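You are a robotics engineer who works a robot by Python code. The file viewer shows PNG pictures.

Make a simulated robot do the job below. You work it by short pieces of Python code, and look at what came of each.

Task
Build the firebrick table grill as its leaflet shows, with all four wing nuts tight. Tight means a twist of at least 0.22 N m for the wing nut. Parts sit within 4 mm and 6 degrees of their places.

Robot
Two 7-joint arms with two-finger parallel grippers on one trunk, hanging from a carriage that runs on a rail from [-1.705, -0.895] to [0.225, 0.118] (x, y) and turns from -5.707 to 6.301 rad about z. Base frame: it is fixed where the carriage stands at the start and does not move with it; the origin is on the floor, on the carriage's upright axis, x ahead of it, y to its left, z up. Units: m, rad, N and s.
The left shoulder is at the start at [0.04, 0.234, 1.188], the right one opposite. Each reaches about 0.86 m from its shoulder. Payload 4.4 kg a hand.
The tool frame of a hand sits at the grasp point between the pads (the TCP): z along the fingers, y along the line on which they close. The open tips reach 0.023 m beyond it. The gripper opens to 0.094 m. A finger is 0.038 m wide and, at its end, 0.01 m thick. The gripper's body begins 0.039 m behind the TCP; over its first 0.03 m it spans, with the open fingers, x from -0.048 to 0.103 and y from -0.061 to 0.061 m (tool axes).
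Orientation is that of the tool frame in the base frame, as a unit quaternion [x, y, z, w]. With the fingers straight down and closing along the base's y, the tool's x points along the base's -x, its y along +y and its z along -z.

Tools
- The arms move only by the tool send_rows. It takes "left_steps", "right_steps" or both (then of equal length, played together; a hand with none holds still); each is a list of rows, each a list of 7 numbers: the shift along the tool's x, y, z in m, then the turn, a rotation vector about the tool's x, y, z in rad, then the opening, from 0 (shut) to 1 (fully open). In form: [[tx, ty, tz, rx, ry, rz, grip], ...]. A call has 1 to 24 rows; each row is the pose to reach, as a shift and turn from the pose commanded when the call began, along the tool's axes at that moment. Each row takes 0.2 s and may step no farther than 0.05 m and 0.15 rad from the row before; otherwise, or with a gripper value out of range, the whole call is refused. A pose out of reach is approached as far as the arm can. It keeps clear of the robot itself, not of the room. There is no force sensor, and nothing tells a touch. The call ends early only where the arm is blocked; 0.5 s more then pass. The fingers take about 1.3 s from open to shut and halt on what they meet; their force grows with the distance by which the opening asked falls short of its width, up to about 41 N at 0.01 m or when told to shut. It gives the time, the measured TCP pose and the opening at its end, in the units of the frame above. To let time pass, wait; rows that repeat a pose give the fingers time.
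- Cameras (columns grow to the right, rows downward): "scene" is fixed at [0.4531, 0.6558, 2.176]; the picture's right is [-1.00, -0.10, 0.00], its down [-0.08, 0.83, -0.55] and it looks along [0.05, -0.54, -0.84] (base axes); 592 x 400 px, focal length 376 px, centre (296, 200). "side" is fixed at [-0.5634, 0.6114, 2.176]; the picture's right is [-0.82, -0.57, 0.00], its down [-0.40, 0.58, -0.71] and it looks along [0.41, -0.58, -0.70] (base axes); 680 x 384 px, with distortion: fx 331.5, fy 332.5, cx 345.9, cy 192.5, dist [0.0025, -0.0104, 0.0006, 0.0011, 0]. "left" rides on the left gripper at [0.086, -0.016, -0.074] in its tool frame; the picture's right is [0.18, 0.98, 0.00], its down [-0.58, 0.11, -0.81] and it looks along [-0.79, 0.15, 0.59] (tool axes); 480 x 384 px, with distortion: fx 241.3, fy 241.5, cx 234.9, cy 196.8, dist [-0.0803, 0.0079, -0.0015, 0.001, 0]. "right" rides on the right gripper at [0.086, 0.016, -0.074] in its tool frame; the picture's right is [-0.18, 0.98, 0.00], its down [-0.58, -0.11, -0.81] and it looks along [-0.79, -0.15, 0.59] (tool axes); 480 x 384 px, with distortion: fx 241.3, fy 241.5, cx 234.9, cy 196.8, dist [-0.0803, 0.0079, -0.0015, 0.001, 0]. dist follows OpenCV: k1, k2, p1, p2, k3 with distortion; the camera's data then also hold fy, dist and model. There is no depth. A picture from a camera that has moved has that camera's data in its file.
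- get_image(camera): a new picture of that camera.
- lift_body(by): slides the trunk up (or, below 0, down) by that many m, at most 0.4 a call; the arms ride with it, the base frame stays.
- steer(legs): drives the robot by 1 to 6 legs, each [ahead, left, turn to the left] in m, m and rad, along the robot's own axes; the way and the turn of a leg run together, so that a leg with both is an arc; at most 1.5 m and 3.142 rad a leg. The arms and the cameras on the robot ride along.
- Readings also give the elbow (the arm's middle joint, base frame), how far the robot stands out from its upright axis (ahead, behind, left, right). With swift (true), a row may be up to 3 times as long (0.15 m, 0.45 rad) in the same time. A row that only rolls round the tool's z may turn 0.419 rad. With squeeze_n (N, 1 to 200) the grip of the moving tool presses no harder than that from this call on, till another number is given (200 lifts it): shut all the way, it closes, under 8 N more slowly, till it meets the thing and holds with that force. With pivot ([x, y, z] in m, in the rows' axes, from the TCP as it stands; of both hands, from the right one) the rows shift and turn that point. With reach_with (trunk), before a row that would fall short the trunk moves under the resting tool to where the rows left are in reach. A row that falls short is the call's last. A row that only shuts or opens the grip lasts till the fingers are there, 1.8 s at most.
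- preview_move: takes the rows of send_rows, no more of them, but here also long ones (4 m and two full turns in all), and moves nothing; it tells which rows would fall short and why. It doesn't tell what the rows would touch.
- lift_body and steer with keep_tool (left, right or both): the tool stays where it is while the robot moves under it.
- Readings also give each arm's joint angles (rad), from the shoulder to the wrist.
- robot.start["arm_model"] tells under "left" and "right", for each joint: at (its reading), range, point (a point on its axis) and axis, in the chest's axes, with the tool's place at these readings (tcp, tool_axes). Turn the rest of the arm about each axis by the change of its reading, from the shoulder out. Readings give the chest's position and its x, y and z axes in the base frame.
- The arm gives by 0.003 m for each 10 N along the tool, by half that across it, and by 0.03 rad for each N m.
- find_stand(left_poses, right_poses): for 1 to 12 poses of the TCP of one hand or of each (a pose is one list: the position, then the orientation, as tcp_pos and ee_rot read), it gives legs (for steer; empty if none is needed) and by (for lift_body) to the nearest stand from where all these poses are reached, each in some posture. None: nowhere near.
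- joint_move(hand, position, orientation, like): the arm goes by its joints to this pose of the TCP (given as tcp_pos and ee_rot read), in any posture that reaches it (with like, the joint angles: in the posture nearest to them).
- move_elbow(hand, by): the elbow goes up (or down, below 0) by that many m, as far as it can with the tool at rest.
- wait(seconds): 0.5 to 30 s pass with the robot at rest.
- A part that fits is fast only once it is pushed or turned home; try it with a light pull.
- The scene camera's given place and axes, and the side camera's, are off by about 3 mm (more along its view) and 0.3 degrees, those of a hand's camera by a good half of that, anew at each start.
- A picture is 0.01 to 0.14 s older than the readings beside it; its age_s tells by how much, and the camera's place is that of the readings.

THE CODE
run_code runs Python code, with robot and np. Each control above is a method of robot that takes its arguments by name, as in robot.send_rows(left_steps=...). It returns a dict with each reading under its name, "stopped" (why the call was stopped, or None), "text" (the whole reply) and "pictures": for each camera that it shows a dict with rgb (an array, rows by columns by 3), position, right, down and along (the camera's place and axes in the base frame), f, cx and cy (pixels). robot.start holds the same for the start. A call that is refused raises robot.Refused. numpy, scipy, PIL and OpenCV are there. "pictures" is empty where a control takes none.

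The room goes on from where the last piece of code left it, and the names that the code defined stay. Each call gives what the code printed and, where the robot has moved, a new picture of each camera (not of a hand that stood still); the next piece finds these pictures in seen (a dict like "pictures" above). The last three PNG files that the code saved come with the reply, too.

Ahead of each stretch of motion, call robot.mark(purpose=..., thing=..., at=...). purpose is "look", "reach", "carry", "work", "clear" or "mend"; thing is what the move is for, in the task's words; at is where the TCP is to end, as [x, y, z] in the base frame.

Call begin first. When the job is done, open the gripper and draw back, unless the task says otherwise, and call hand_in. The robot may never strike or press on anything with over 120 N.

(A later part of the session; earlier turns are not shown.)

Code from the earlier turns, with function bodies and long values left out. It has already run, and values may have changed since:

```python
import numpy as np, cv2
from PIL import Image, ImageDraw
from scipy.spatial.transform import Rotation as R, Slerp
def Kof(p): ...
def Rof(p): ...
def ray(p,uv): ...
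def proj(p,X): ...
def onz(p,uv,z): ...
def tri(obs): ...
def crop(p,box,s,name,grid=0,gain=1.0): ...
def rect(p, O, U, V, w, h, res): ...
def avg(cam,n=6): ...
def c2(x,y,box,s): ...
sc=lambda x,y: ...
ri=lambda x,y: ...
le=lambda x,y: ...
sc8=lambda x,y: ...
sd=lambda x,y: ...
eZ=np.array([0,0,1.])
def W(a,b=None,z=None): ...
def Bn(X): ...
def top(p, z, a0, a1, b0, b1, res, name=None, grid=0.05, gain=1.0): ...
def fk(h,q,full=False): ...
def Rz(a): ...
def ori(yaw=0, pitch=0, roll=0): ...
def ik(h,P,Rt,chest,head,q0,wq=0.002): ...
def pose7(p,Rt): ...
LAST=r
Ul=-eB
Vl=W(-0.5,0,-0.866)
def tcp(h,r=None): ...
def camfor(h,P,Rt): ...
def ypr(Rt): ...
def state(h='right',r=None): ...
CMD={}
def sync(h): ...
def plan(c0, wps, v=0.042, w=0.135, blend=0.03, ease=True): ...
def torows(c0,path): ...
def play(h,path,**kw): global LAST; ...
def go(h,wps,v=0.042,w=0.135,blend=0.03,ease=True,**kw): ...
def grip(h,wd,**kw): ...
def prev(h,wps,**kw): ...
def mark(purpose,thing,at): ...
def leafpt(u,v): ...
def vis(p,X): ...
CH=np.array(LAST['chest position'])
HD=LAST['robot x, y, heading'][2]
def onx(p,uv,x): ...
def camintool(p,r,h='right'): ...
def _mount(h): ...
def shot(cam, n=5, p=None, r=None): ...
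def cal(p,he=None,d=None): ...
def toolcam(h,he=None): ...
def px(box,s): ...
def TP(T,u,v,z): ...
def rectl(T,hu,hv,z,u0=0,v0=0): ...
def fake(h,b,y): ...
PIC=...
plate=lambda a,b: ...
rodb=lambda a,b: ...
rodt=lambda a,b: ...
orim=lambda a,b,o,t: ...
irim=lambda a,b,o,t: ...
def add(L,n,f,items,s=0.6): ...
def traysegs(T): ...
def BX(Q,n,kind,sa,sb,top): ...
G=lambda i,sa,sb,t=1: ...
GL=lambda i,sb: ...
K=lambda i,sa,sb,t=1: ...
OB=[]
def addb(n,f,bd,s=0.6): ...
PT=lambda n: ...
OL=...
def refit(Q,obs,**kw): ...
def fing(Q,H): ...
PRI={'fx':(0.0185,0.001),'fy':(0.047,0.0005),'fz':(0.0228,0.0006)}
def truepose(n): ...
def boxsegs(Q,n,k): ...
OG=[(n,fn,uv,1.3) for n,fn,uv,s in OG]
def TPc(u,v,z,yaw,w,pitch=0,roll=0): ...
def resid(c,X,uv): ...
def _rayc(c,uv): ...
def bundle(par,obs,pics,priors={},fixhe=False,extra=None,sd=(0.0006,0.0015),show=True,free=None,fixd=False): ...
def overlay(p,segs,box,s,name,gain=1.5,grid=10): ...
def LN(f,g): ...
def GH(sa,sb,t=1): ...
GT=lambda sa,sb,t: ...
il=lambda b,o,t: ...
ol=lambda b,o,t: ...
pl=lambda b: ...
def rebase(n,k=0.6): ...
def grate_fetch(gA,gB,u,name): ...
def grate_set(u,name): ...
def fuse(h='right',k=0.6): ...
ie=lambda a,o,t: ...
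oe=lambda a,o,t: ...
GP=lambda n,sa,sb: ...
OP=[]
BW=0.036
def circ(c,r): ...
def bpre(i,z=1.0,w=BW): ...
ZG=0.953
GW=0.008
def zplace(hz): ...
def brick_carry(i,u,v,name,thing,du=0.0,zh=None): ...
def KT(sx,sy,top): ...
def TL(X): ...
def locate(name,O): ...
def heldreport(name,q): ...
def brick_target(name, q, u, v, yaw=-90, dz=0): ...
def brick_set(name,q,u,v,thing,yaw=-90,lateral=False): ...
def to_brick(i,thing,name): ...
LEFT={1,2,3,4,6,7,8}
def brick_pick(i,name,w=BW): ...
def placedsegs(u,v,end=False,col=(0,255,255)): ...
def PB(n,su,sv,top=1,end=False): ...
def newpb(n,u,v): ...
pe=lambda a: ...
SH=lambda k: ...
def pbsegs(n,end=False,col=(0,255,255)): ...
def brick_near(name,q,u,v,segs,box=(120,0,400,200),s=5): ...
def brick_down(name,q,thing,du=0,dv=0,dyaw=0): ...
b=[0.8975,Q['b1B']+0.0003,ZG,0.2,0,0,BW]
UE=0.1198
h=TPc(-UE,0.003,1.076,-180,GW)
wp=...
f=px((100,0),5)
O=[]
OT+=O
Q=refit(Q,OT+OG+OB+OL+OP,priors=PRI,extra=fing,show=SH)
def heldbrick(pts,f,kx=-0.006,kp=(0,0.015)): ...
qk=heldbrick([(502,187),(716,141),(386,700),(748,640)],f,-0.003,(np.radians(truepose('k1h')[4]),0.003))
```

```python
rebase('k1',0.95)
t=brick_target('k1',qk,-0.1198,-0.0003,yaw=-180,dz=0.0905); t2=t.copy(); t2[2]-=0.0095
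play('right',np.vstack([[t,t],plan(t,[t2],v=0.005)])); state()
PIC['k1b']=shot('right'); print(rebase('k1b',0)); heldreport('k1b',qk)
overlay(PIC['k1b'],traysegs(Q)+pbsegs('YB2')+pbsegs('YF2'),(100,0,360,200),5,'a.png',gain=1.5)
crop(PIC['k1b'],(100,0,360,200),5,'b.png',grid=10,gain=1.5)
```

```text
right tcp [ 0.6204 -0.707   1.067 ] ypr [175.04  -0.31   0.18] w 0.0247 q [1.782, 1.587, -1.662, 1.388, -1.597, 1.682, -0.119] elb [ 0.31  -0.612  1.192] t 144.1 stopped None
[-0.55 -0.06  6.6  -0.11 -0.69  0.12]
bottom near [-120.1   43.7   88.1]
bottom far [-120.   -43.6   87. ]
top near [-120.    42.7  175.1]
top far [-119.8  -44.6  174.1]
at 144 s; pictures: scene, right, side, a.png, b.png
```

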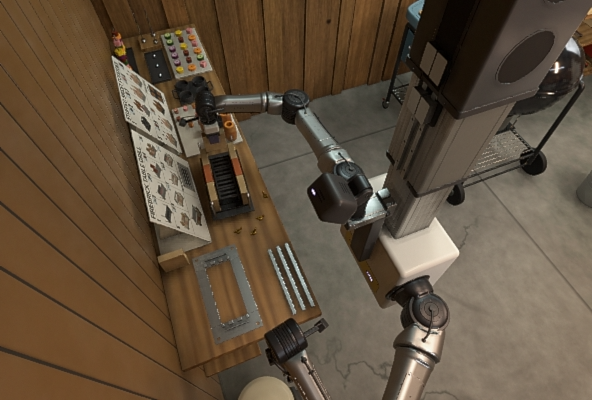

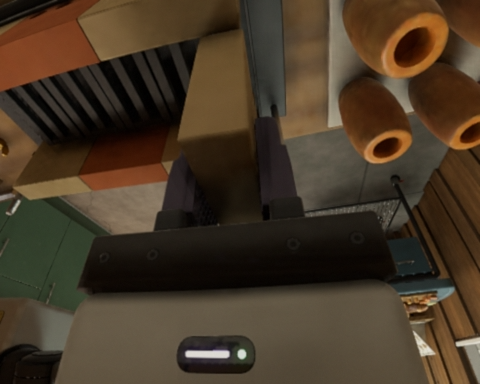

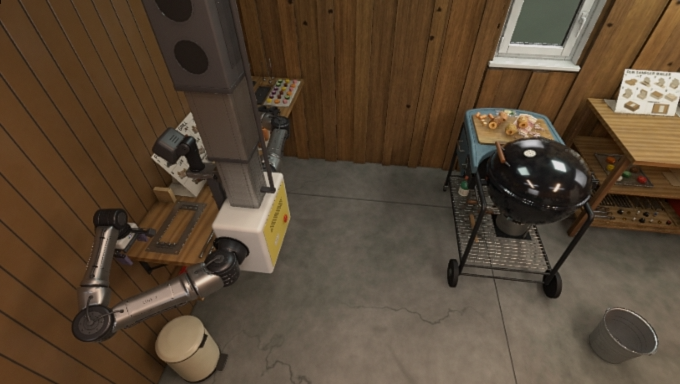

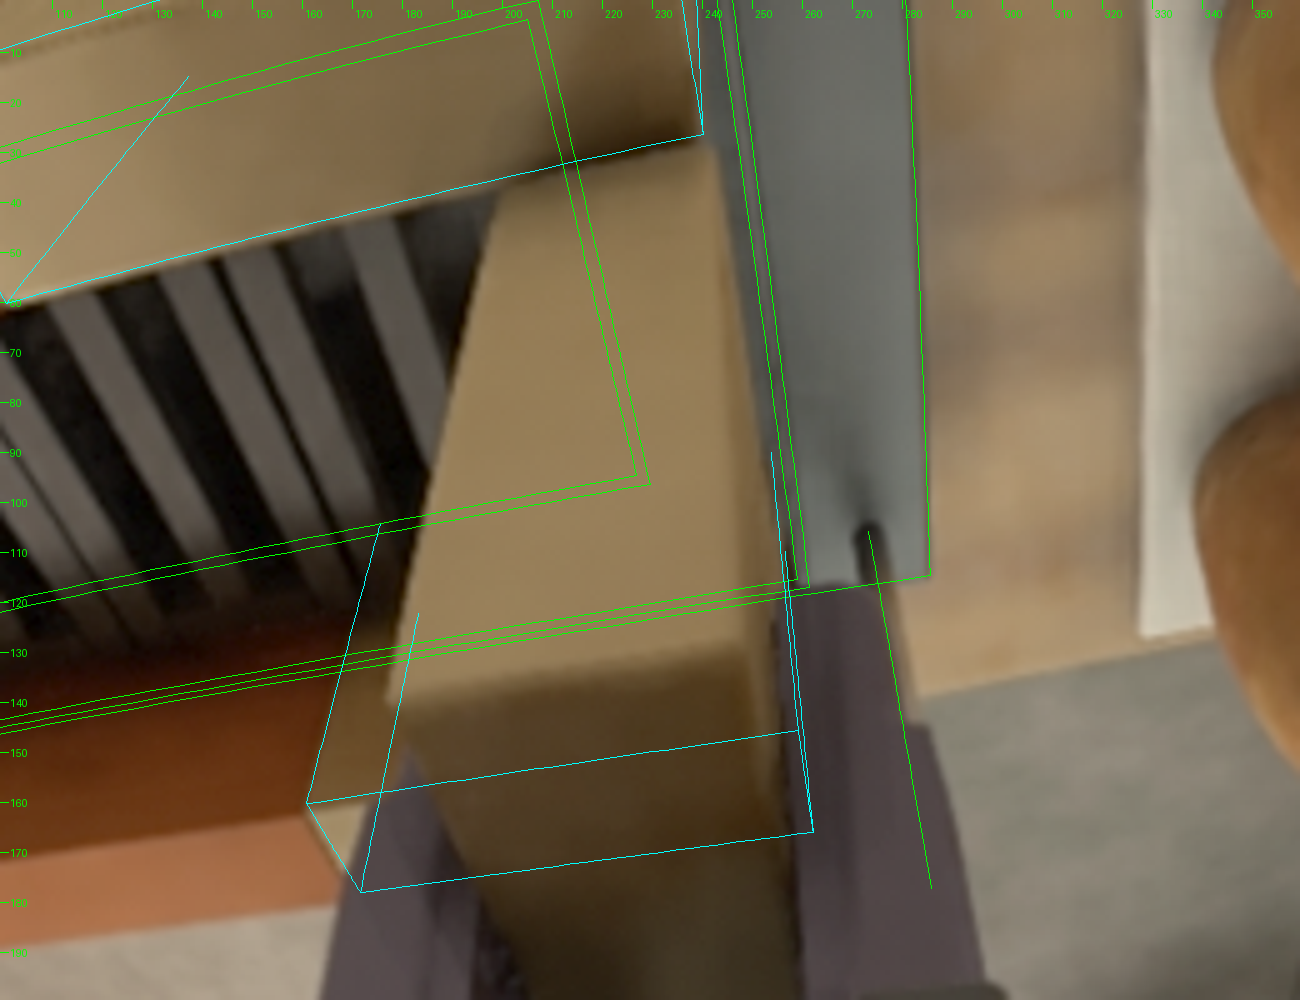

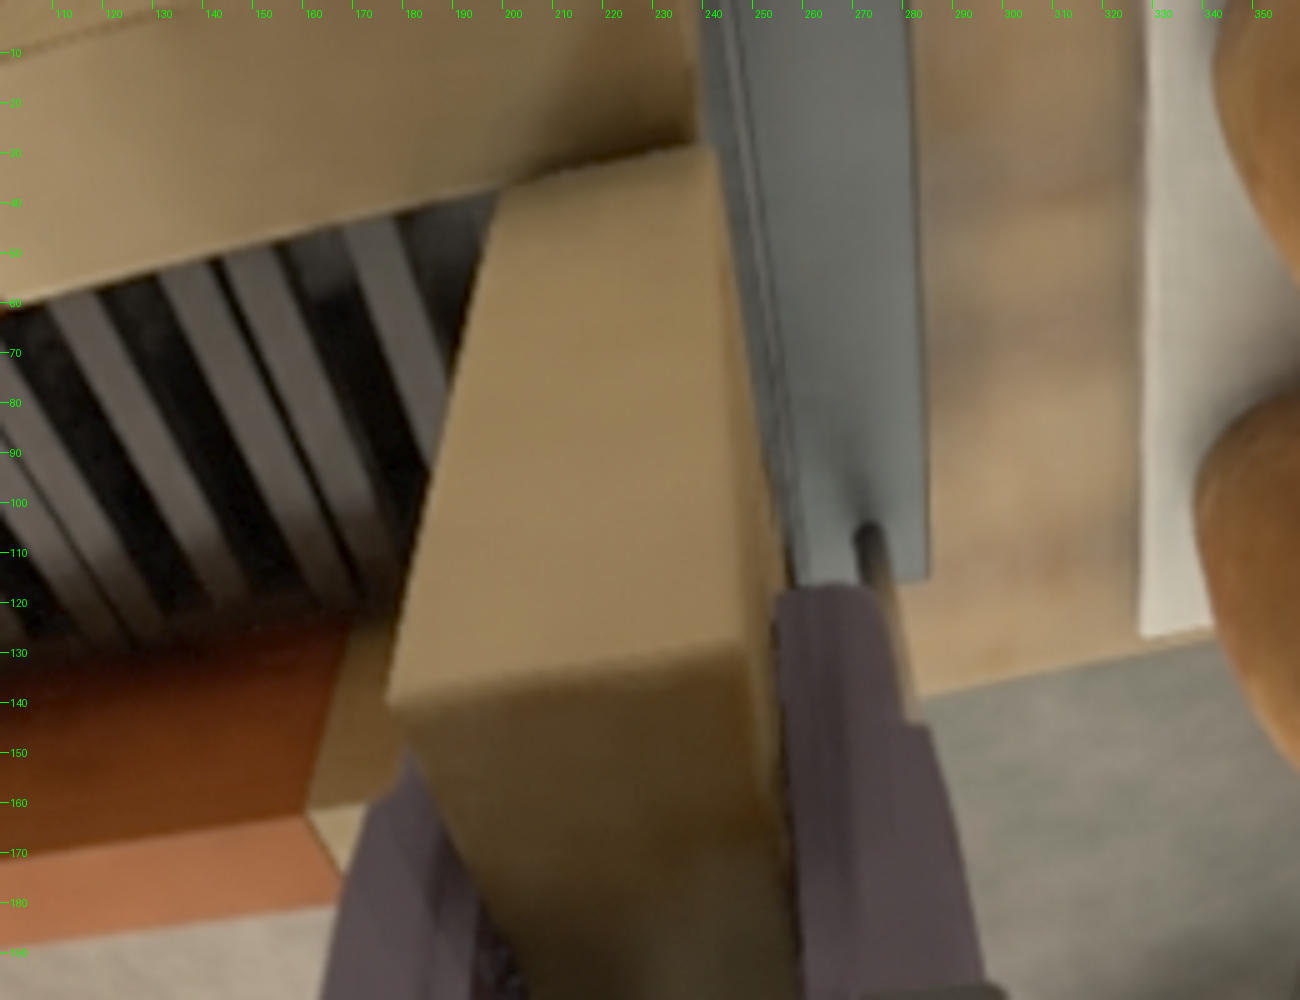

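```python
mark('mend','yellow firebrick',TPc(-UE,0.002,0.98,-180,GW))
c=CMD['right'].copy(); a=c.copy(); a[2]+=0.008; b=a.copy(); b[:3]+=TP(Q,0,-0.0013,0)-TP(Q,0,0,0); e=b.copy(); e[2]-=0.008
play('right',np.vstack([[a,b,b],plan(b,[e],v=0.005)])); state()
PIC['k1c']=shot('right'); print(rebase('k1c',0)); heldreport('k1c',qk)
overlay(PIC['k1c'],traysegs(Q)+pbsegs('YB2')+pbsegs('YF2'),(100,0,360,200),5,'a.png',gain=1.5)
```

```text
right tcp [ 0.6193 -0.7069  1.0624] ypr [175.15   0.16   0.2 ] w 0.0247 q [1.77, 1.588, -1.66, 1.386, -1.599, 1.681, -0.12] elb [ 0.31 -0.61  1.19] t 145.7 stopped None
[-0.68 -0.3   1.95 -0.01 -0.21  0.17]
bottom near [-120.4   41.7   83.1]
bottom far [-120.4  -45.6   82.8]
top near [-120.1   41.3  170.1]
top far [-120.1  -45.9  169.8]
at 146 s; pictures: scene, right, side, a.png
```

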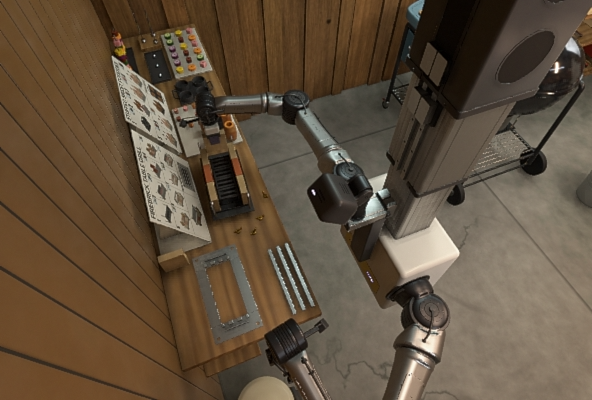

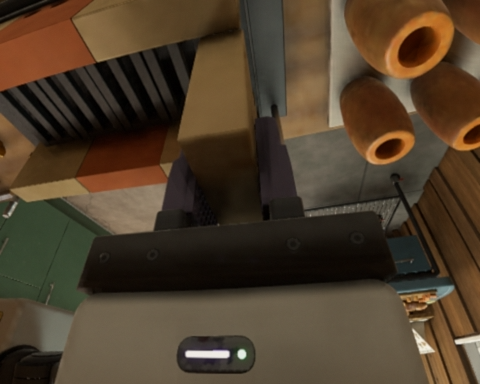

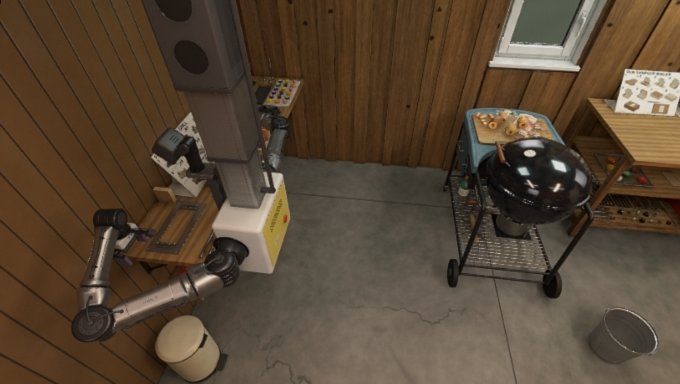

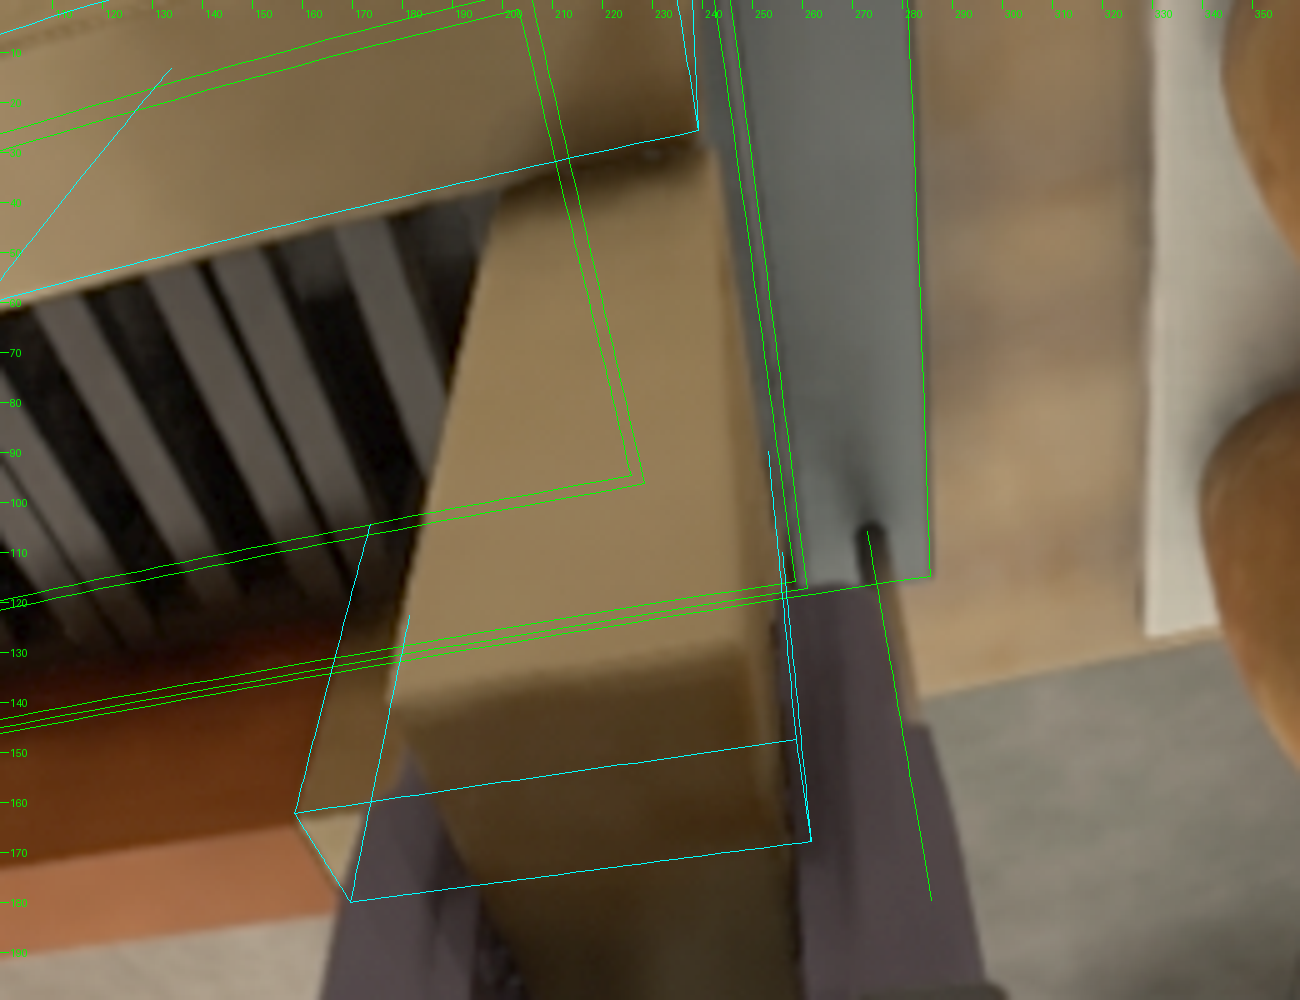

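```python
mark('carry','yellow firebrick',TPc(-UE,0.002,0.98,-180,GW))
c=CMD['right'].copy(); c[:3]+=TP(Q,0.0004,0.0005,0)-TP(Q,0,0,0); a=c.copy(); a[2]-=0.068; e=c.copy(); e[2]-=0.0828
play('right',np.vstack([plan(CMD['right'],[a],v=0.018),plan(a,[e],v=0.007,ease=False)])); state()
PIC['k1d']=shot('right'); print(rebase('k1d',0)); zz=heldreport('k1d',qk)[2]
if zz<0.003:
    c=CMD['right'].copy(); c[2]+=0.06; mark('clear','yellow firebrick',c)
    grip('right',BW); PIC['k1o']=shot('right'); print(rebase('k1o',0.8))
    crop(PIC['k1o'],(0,0,400,235),3,'a.png',grid=10,gain=1.5)
```

```text
right tcp [ 0.62   -0.7054  0.9797] ypr [175.15   0.16   0.2 ] w 0.0247 q [1.618, 1.581, -1.752, 1.382, -1.55, 1.442, -0.119] elb [ 0.312 -0.611  1.185] t 147.7 stopped None
[-0.31  0.38  1.44 -0.01 -0.16  0.17]
bottom near [-119.3   42.4   -0.2]
bottom far [-119.3  -44.9   -0.5]
top near [-119.    42.2   86.8]
top far [-119.   -45.1   86.5]
right tcp [ 0.6195 -0.7067  0.9783] ypr [175.15   0.27   0.18] w 0.0356 q [1.616, 1.583, -1.752, 1.381, -1.548, 1.442, -0.122] elb [ 0.309 -0.61   1.183] t 148.5 stopped None
[-0.98 -0.6   1.03 -0.02 -0.12  0.13]
at 149 s; pictures: scene, right, side, a.png
```

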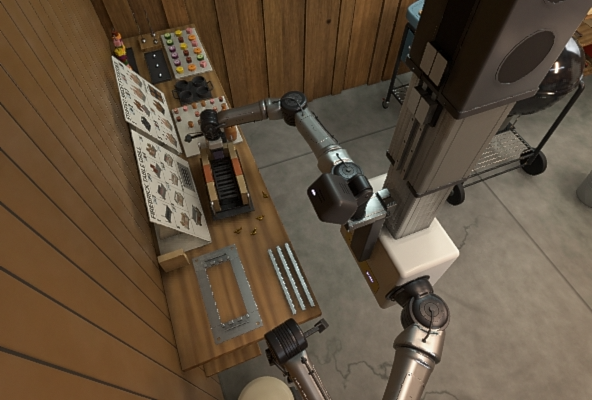

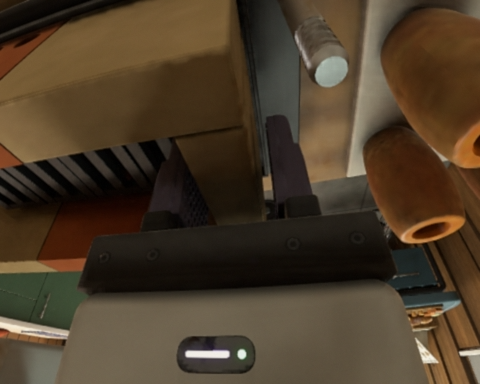

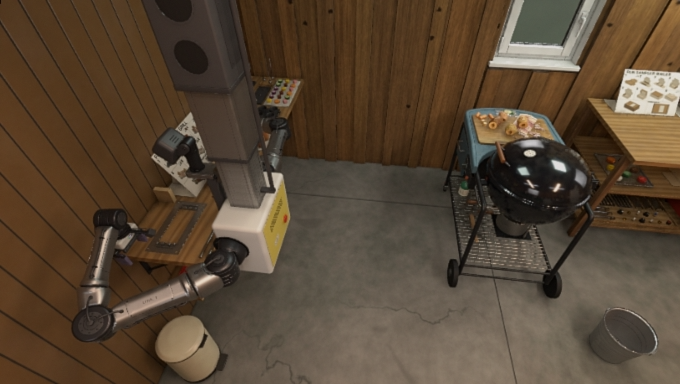

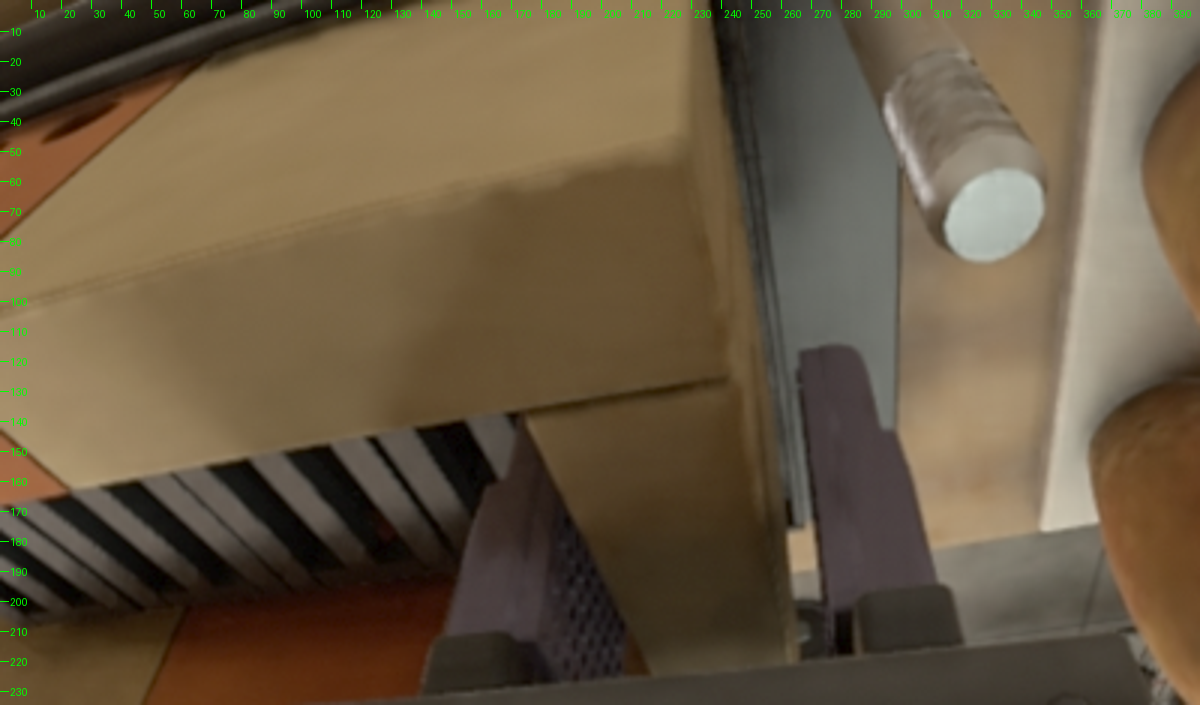

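```python
def sidev(n,i,sb,res=0.0003):
    y=Q['b%dy'%i]; ea=W(np.cos(y),np.sin(y),0)
    O_=W(BX(Q,'b%d'%i,'b',-1,sb,1))
    im=rect(cal(PIC[n]),O_,ea,-eZ,0.0872,0.087,res); return (255*(im/255.)**(1/2.2)).astype(np.uint8)
row=[sidev('r0',5,-1),sidev('r1',5,1),sidev('b5',7,1),sidev('l0',5,1)]
def pbface(n,b,sv):
    O_=W(PB(b,1,sv,1)(Q)); d=W(PB(b,-1,sv,1)(Q))-O_; d/=np.linalg.norm(d)
    im=rect(cal(PIC[n]),O_,d,-eZ,0.0872,0.087,0.0003); return (255*(im/255.)**(1/2.2)).astype(np.uint8)
row2=[pbface('k1o','RB',1),pbface('k1c','RB',1),pbface('k1c','RF',1),pbface('k1o','RF',1)]
Image.fromarray(np.vstack([np.hstack(row),np.hstack(row2)])).save('a.png')
ims=[]
for n in ('r3','p4','k3','r1'):
    ims.append(rect(cal(PIC[n]),W(0.907,-0.3545,1.1426)+0.05*Ul+0.21*Vl,Ul,Vl,0.11,0.09,0.00018))
Image.fromarray((255*(np.vstack([np.hstack(ims[:2]),np.hstack(ims[2:])])/255.)**(1/1.7)).astype(np.uint8)).save('b.png')
```

```text
at 149 s; pictures: a.png, b.png
```

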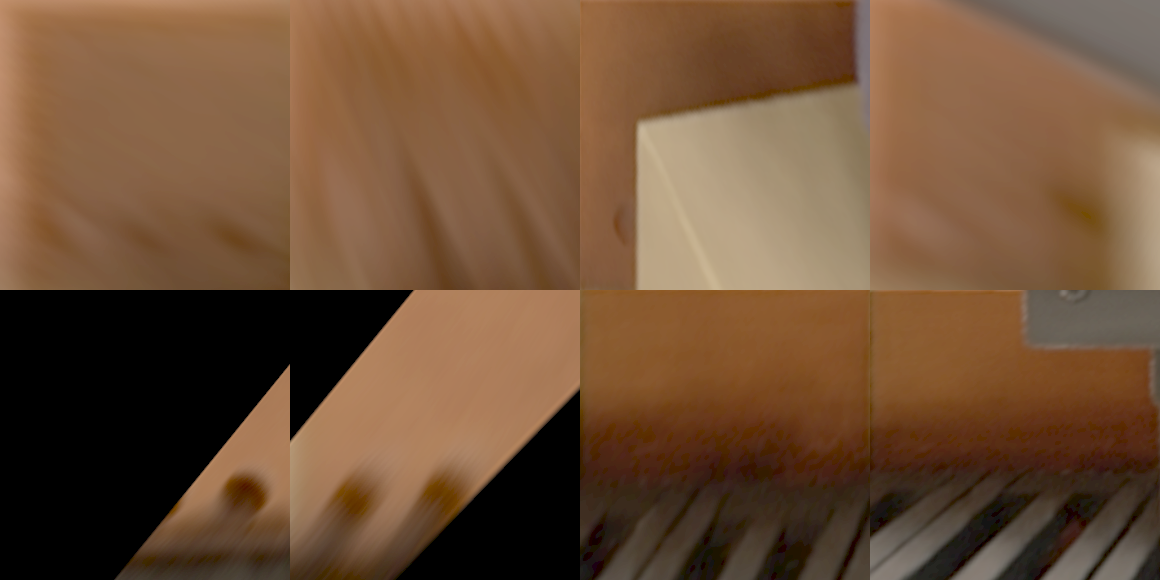

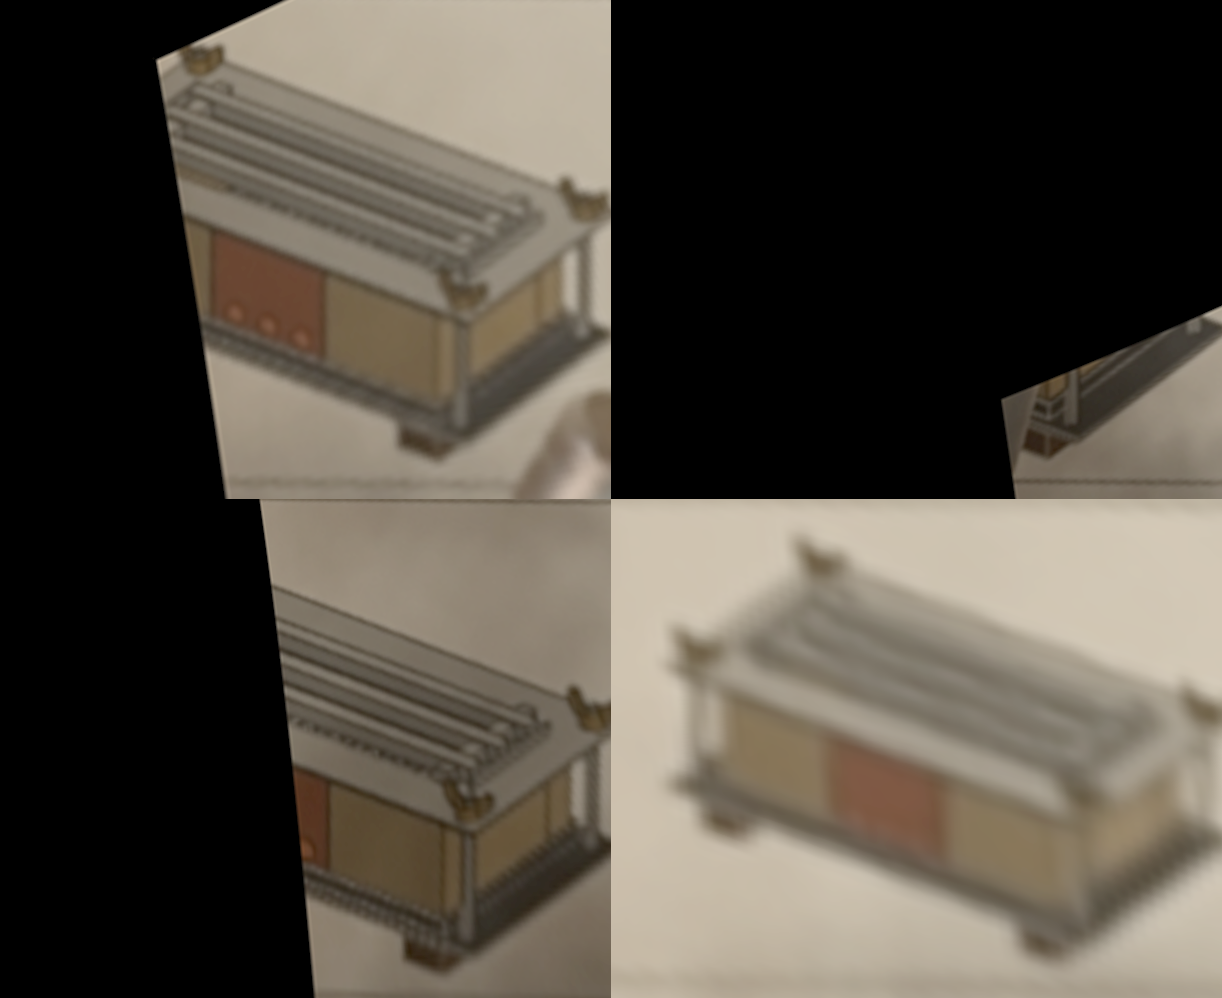

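```python
print(Bn(ori(0,0,-8)[:,2]))
g8=[0.8975,-0.3005,0.954,-0.5,0,-8,0.06]; p8=list(g8); p8[2]=1.003; p8[1]+=0.002
c=CMD['right'].copy(); c[2]=1.055; c[4:6]=0
wp=[c,TPc(0.19,0.0,1.07,-70,0.05),[0.83,-0.265,1.06,-8,0,-7,0.06],[0.893,-0.29,1.035,-0.5,0,-8,0.06],p8]
prev('right',wp,blend=0.035)
q=np.array(LAST['right_joint angles']); q[6]=-2.6
qq,e=ik('right',W(g8[:3]),ori(*g8[3:6]),CH,HD,q); _,_,pts_=fk('right',qq,True); print(qq,e,Bn(CH+pts_@Rz(HD).T))
```

```text
[ 0.     -0.1392 -0.9903]
28 right hand would fall short: row 22, 23, 24 (row 22: joint 3, 7 at its end (1 is at the shoulder); short by 0.006 m and 0.75 rad; another posture of the arm reaches the last pose; with reach_with the robot looks for a place from which the rows are in reach)
[ 1.5492  0.6011 -1.762   1.1723 -1.6257  1.4532 -2.5501] 1.8581768158227938e-05 [[ 0.2854 -0.1624  1.1883]
 [ 0.2853 -0.2353  1.1883]
 [ 0.3777 -0.2991  1.1863]
 [ 0.6109 -0.4226  1.1753]
 [ 0.7142 -0.3941  1.1571]
 [ 0.8977 -0.278   1.1144]
 [ 0.8976 -0.2856  1.06  ]]
at 149 s; pictures: scene, side
```

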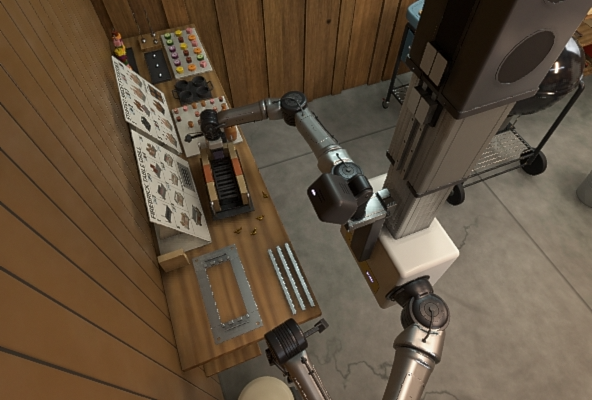

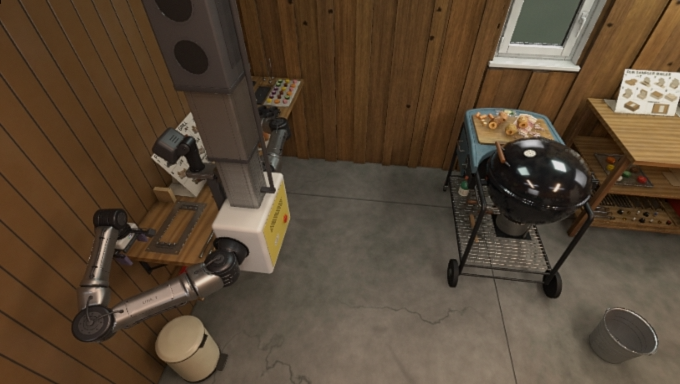

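```python
def torows(c0,path):
    P0=W(c0[:3]); Ra=ori(*c0[3:6]); out=[]; pv=np.zeros(3)
    for c in path:
        rv=R.from_matrix(Ra.T@ori(*c[3:6])).as_rotvec(); n=np.linalg.norm(rv)
        if n>1e-6: rv=min([rv*(n+2*np.pi*k)/n for k in (-2,-1,0,1)],key=lambda x:np.linalg.norm(x-pv))
        pv=rv
        out.append(list(map(float,np.r_[Ra.T@(W(c[:3])-P0),rv,np.clip(c[6]/0.094,0,1)])))
    return out
prev('right',wp,blend=0.035)
```

```text
28 every row is in reach
at 149 s; pictures: scene, side
```

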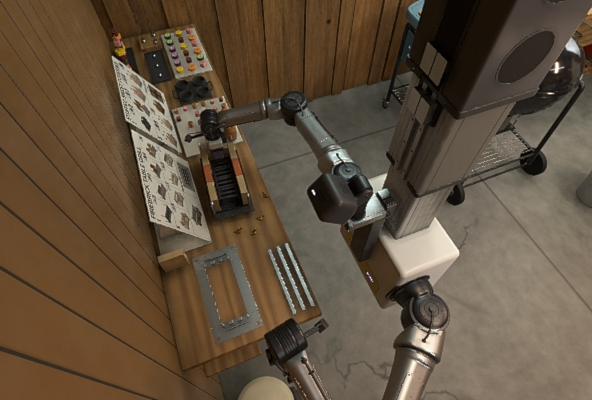

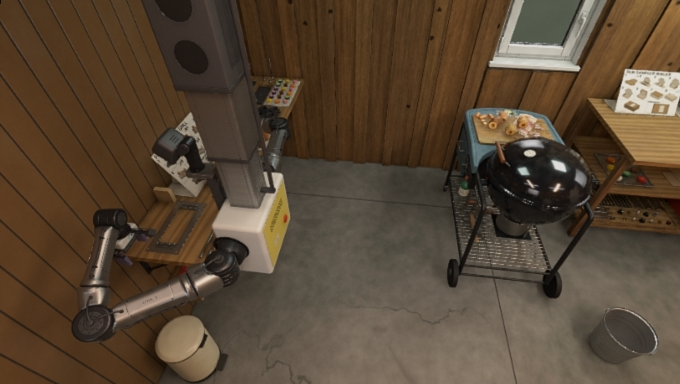

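```python
def play(h,path,**kw):
    global LAST
    path=np.array(path); n=int(np.ceil(len(path)/24))
    for j,part in enumerate(np.array_split(path,n)):
        if j: fuse(h,0.6)
        r=robot.send_rows(**{h+'_steps':torows(CMD[h],part)},**kw); LAST=r
        if r['stopped']:
            print('STOPPED',r['text']); CMD[h][6]=part[-1][6]; CMD[h][3]=part[-1][3]; sync(h); raise RuntimeError('stopped')
        CMD[h]=np.array(part[-1])
    return r
mark('reach','yellow firebrick',g8)
go('right',wp,blend=0.035)
PIC['b8']=shot('right'); print(rebase('b8',0))
edge=[[0.757,-0.3545,0.8785],[0.907,-0.3545,1.1426]]
overlay(PIC['b8'],boxsegs(Q,'b8','b')+[edge],(0,0,400,300),3,'a.png',gain=1.3)
crop(shot('scene'),(130,195,230,285),9,'b.png',gain=1.6)
```

```text
right tcp [ 0.8986 -0.297   1.0028] ypr [-0.8  -0.14 -7.99] w 0.0599 q [1.597, 0.606, -1.698, 1.183, -1.623, 1.555, -2.553] elb [ 0.608 -0.425  1.193] t 155.3 stopped None
[ 1.42  1.51 -0.04 -0.25 -0.17 -0.05]
at 155 s; pictures: scene, right, side, a.png, b.png
```

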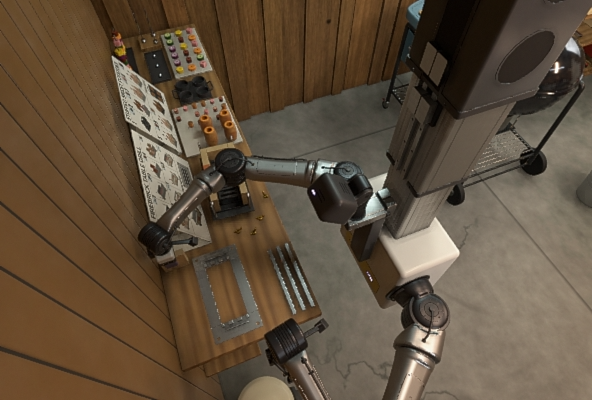

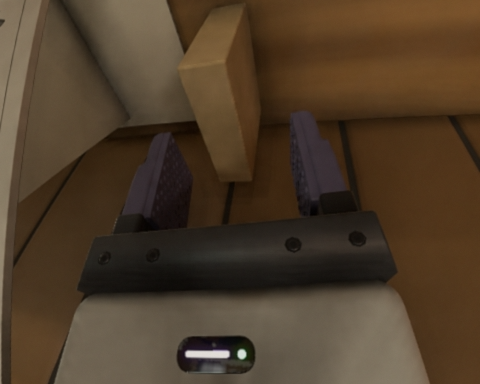

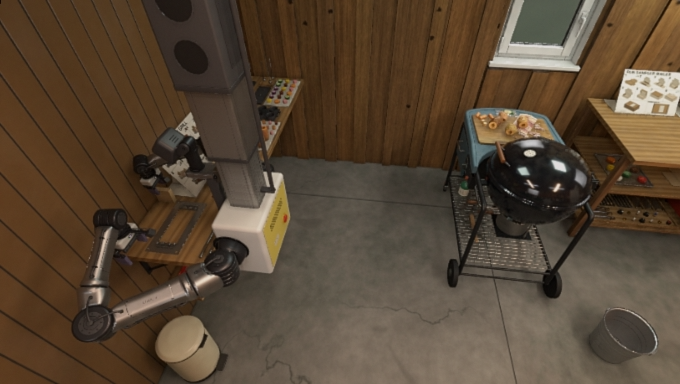

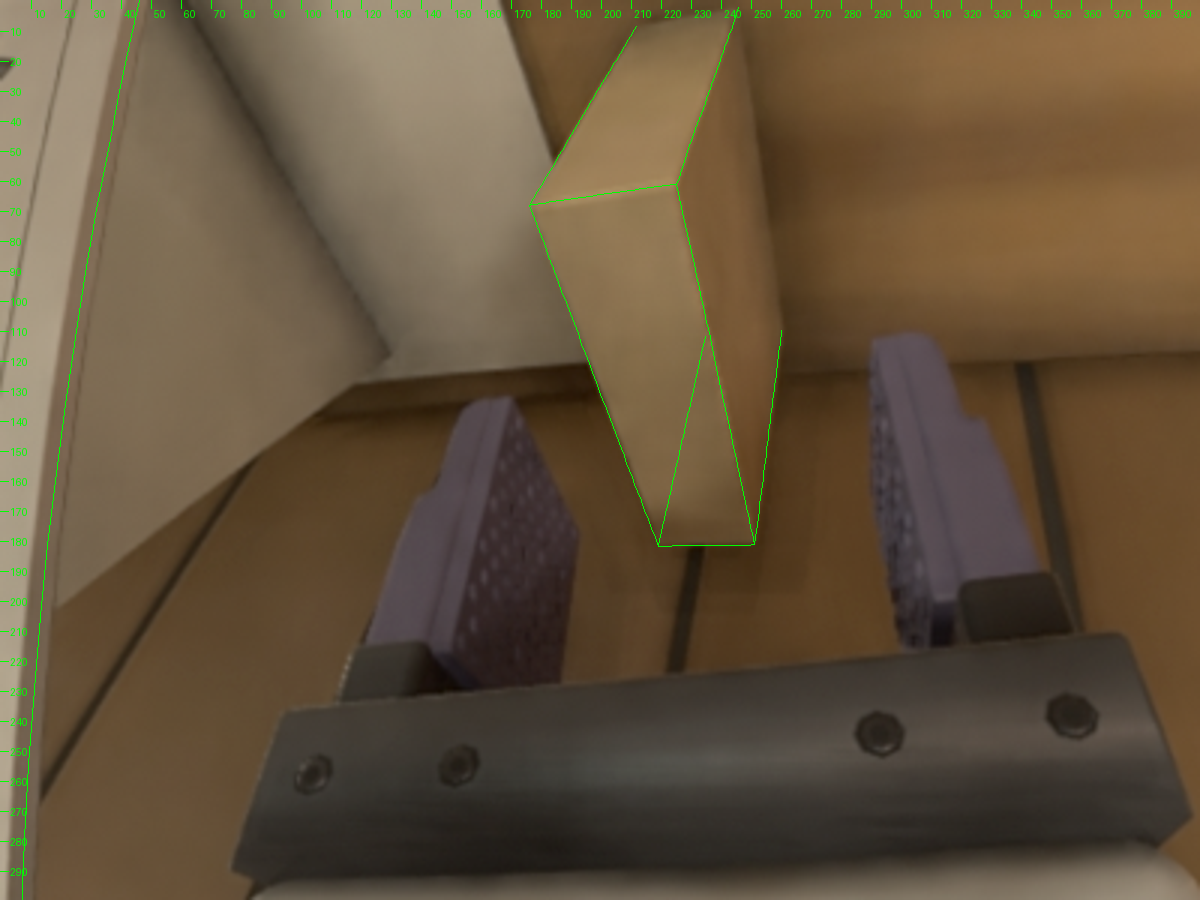

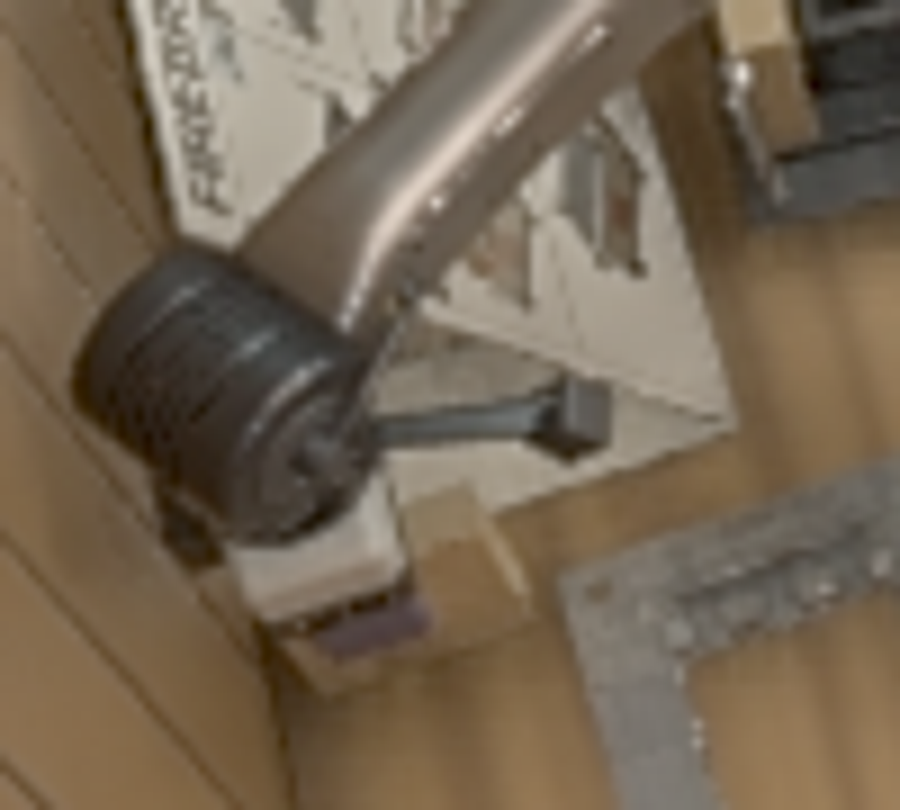

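```python
rebase('b8',0.9)
go('right',g8,v=0.022); grip('right',GW); PIC['k8h']=shot('right'); print(rebase('k8h',0.6)); LEFT.discard(8)
h=TPc(UE,-0.003,1.078,0,GW)
wp=[[0.895,-0.29,0.99,-0.5,0,-8,GW],[0.83,-0.275,1.06,-2,0,-5,GW],[0.71,-0.33,1.112,-4,0,0,GW],TPc(UE+0.008,-0.003,1.112,0,GW),h]
prev('right',wp,blend=0.035)
mark('carry','yellow firebrick',TPc(UE,-0.003,0.98,0,GW))
go('right',wp,blend=0.035)
PIC['k8']=shot('right'); print(rebase('k8',0))
overlay(PIC['k8'],traysegs(Q)+pbsegs('YB1')+pbsegs('YF1'),(60,0,400,235),4,'a.png',gain=1.5)
crop(PIC['k8'],(100,0,360,200),5,'b.png',grid=10,gain=1.5)
crop(PIC['k8h'],(140,0,340,200),5,'c.png',grid=10,gain=1.5)
```

```text
right tcp [ 0.8977 -0.3011  0.9549] ypr [-0.2   0.12 -8.18] w 0.0599 q [1.524, 0.607, -1.716, 1.173, -1.663, 1.473, -2.557] elb [ 0.609 -0.42   1.169] t 156.5 stopped None
right tcp [ 0.8977 -0.3013  0.9552] ypr [-0.18  0.32 -7.87] w 0.0249 q [1.524, 0.611, -1.712, 1.176, -1.662, 1.468, -2.557] elb [ 0.602 -0.424  1.171] t 157.4 stopped None
[ 0.05 -0.28  1.01  0.3   0.39  0.07]
12 every row is in reach
right tcp [ 0.6344 -0.465   1.0764] ypr [-4.62 -0.16 -0.2 ] w 0.0248 q [1.705, 1.496, -1.56, 2.037, -1.497, 1.696, -2.519] elb [ 0.344 -0.604  1.198] t 160.2 stopped None
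[-1.97  2.6  -1.31  0.18 -0.1  -0.11]
at 160 s; pictures: scene, right, side, a.png, b.png, c.png
```

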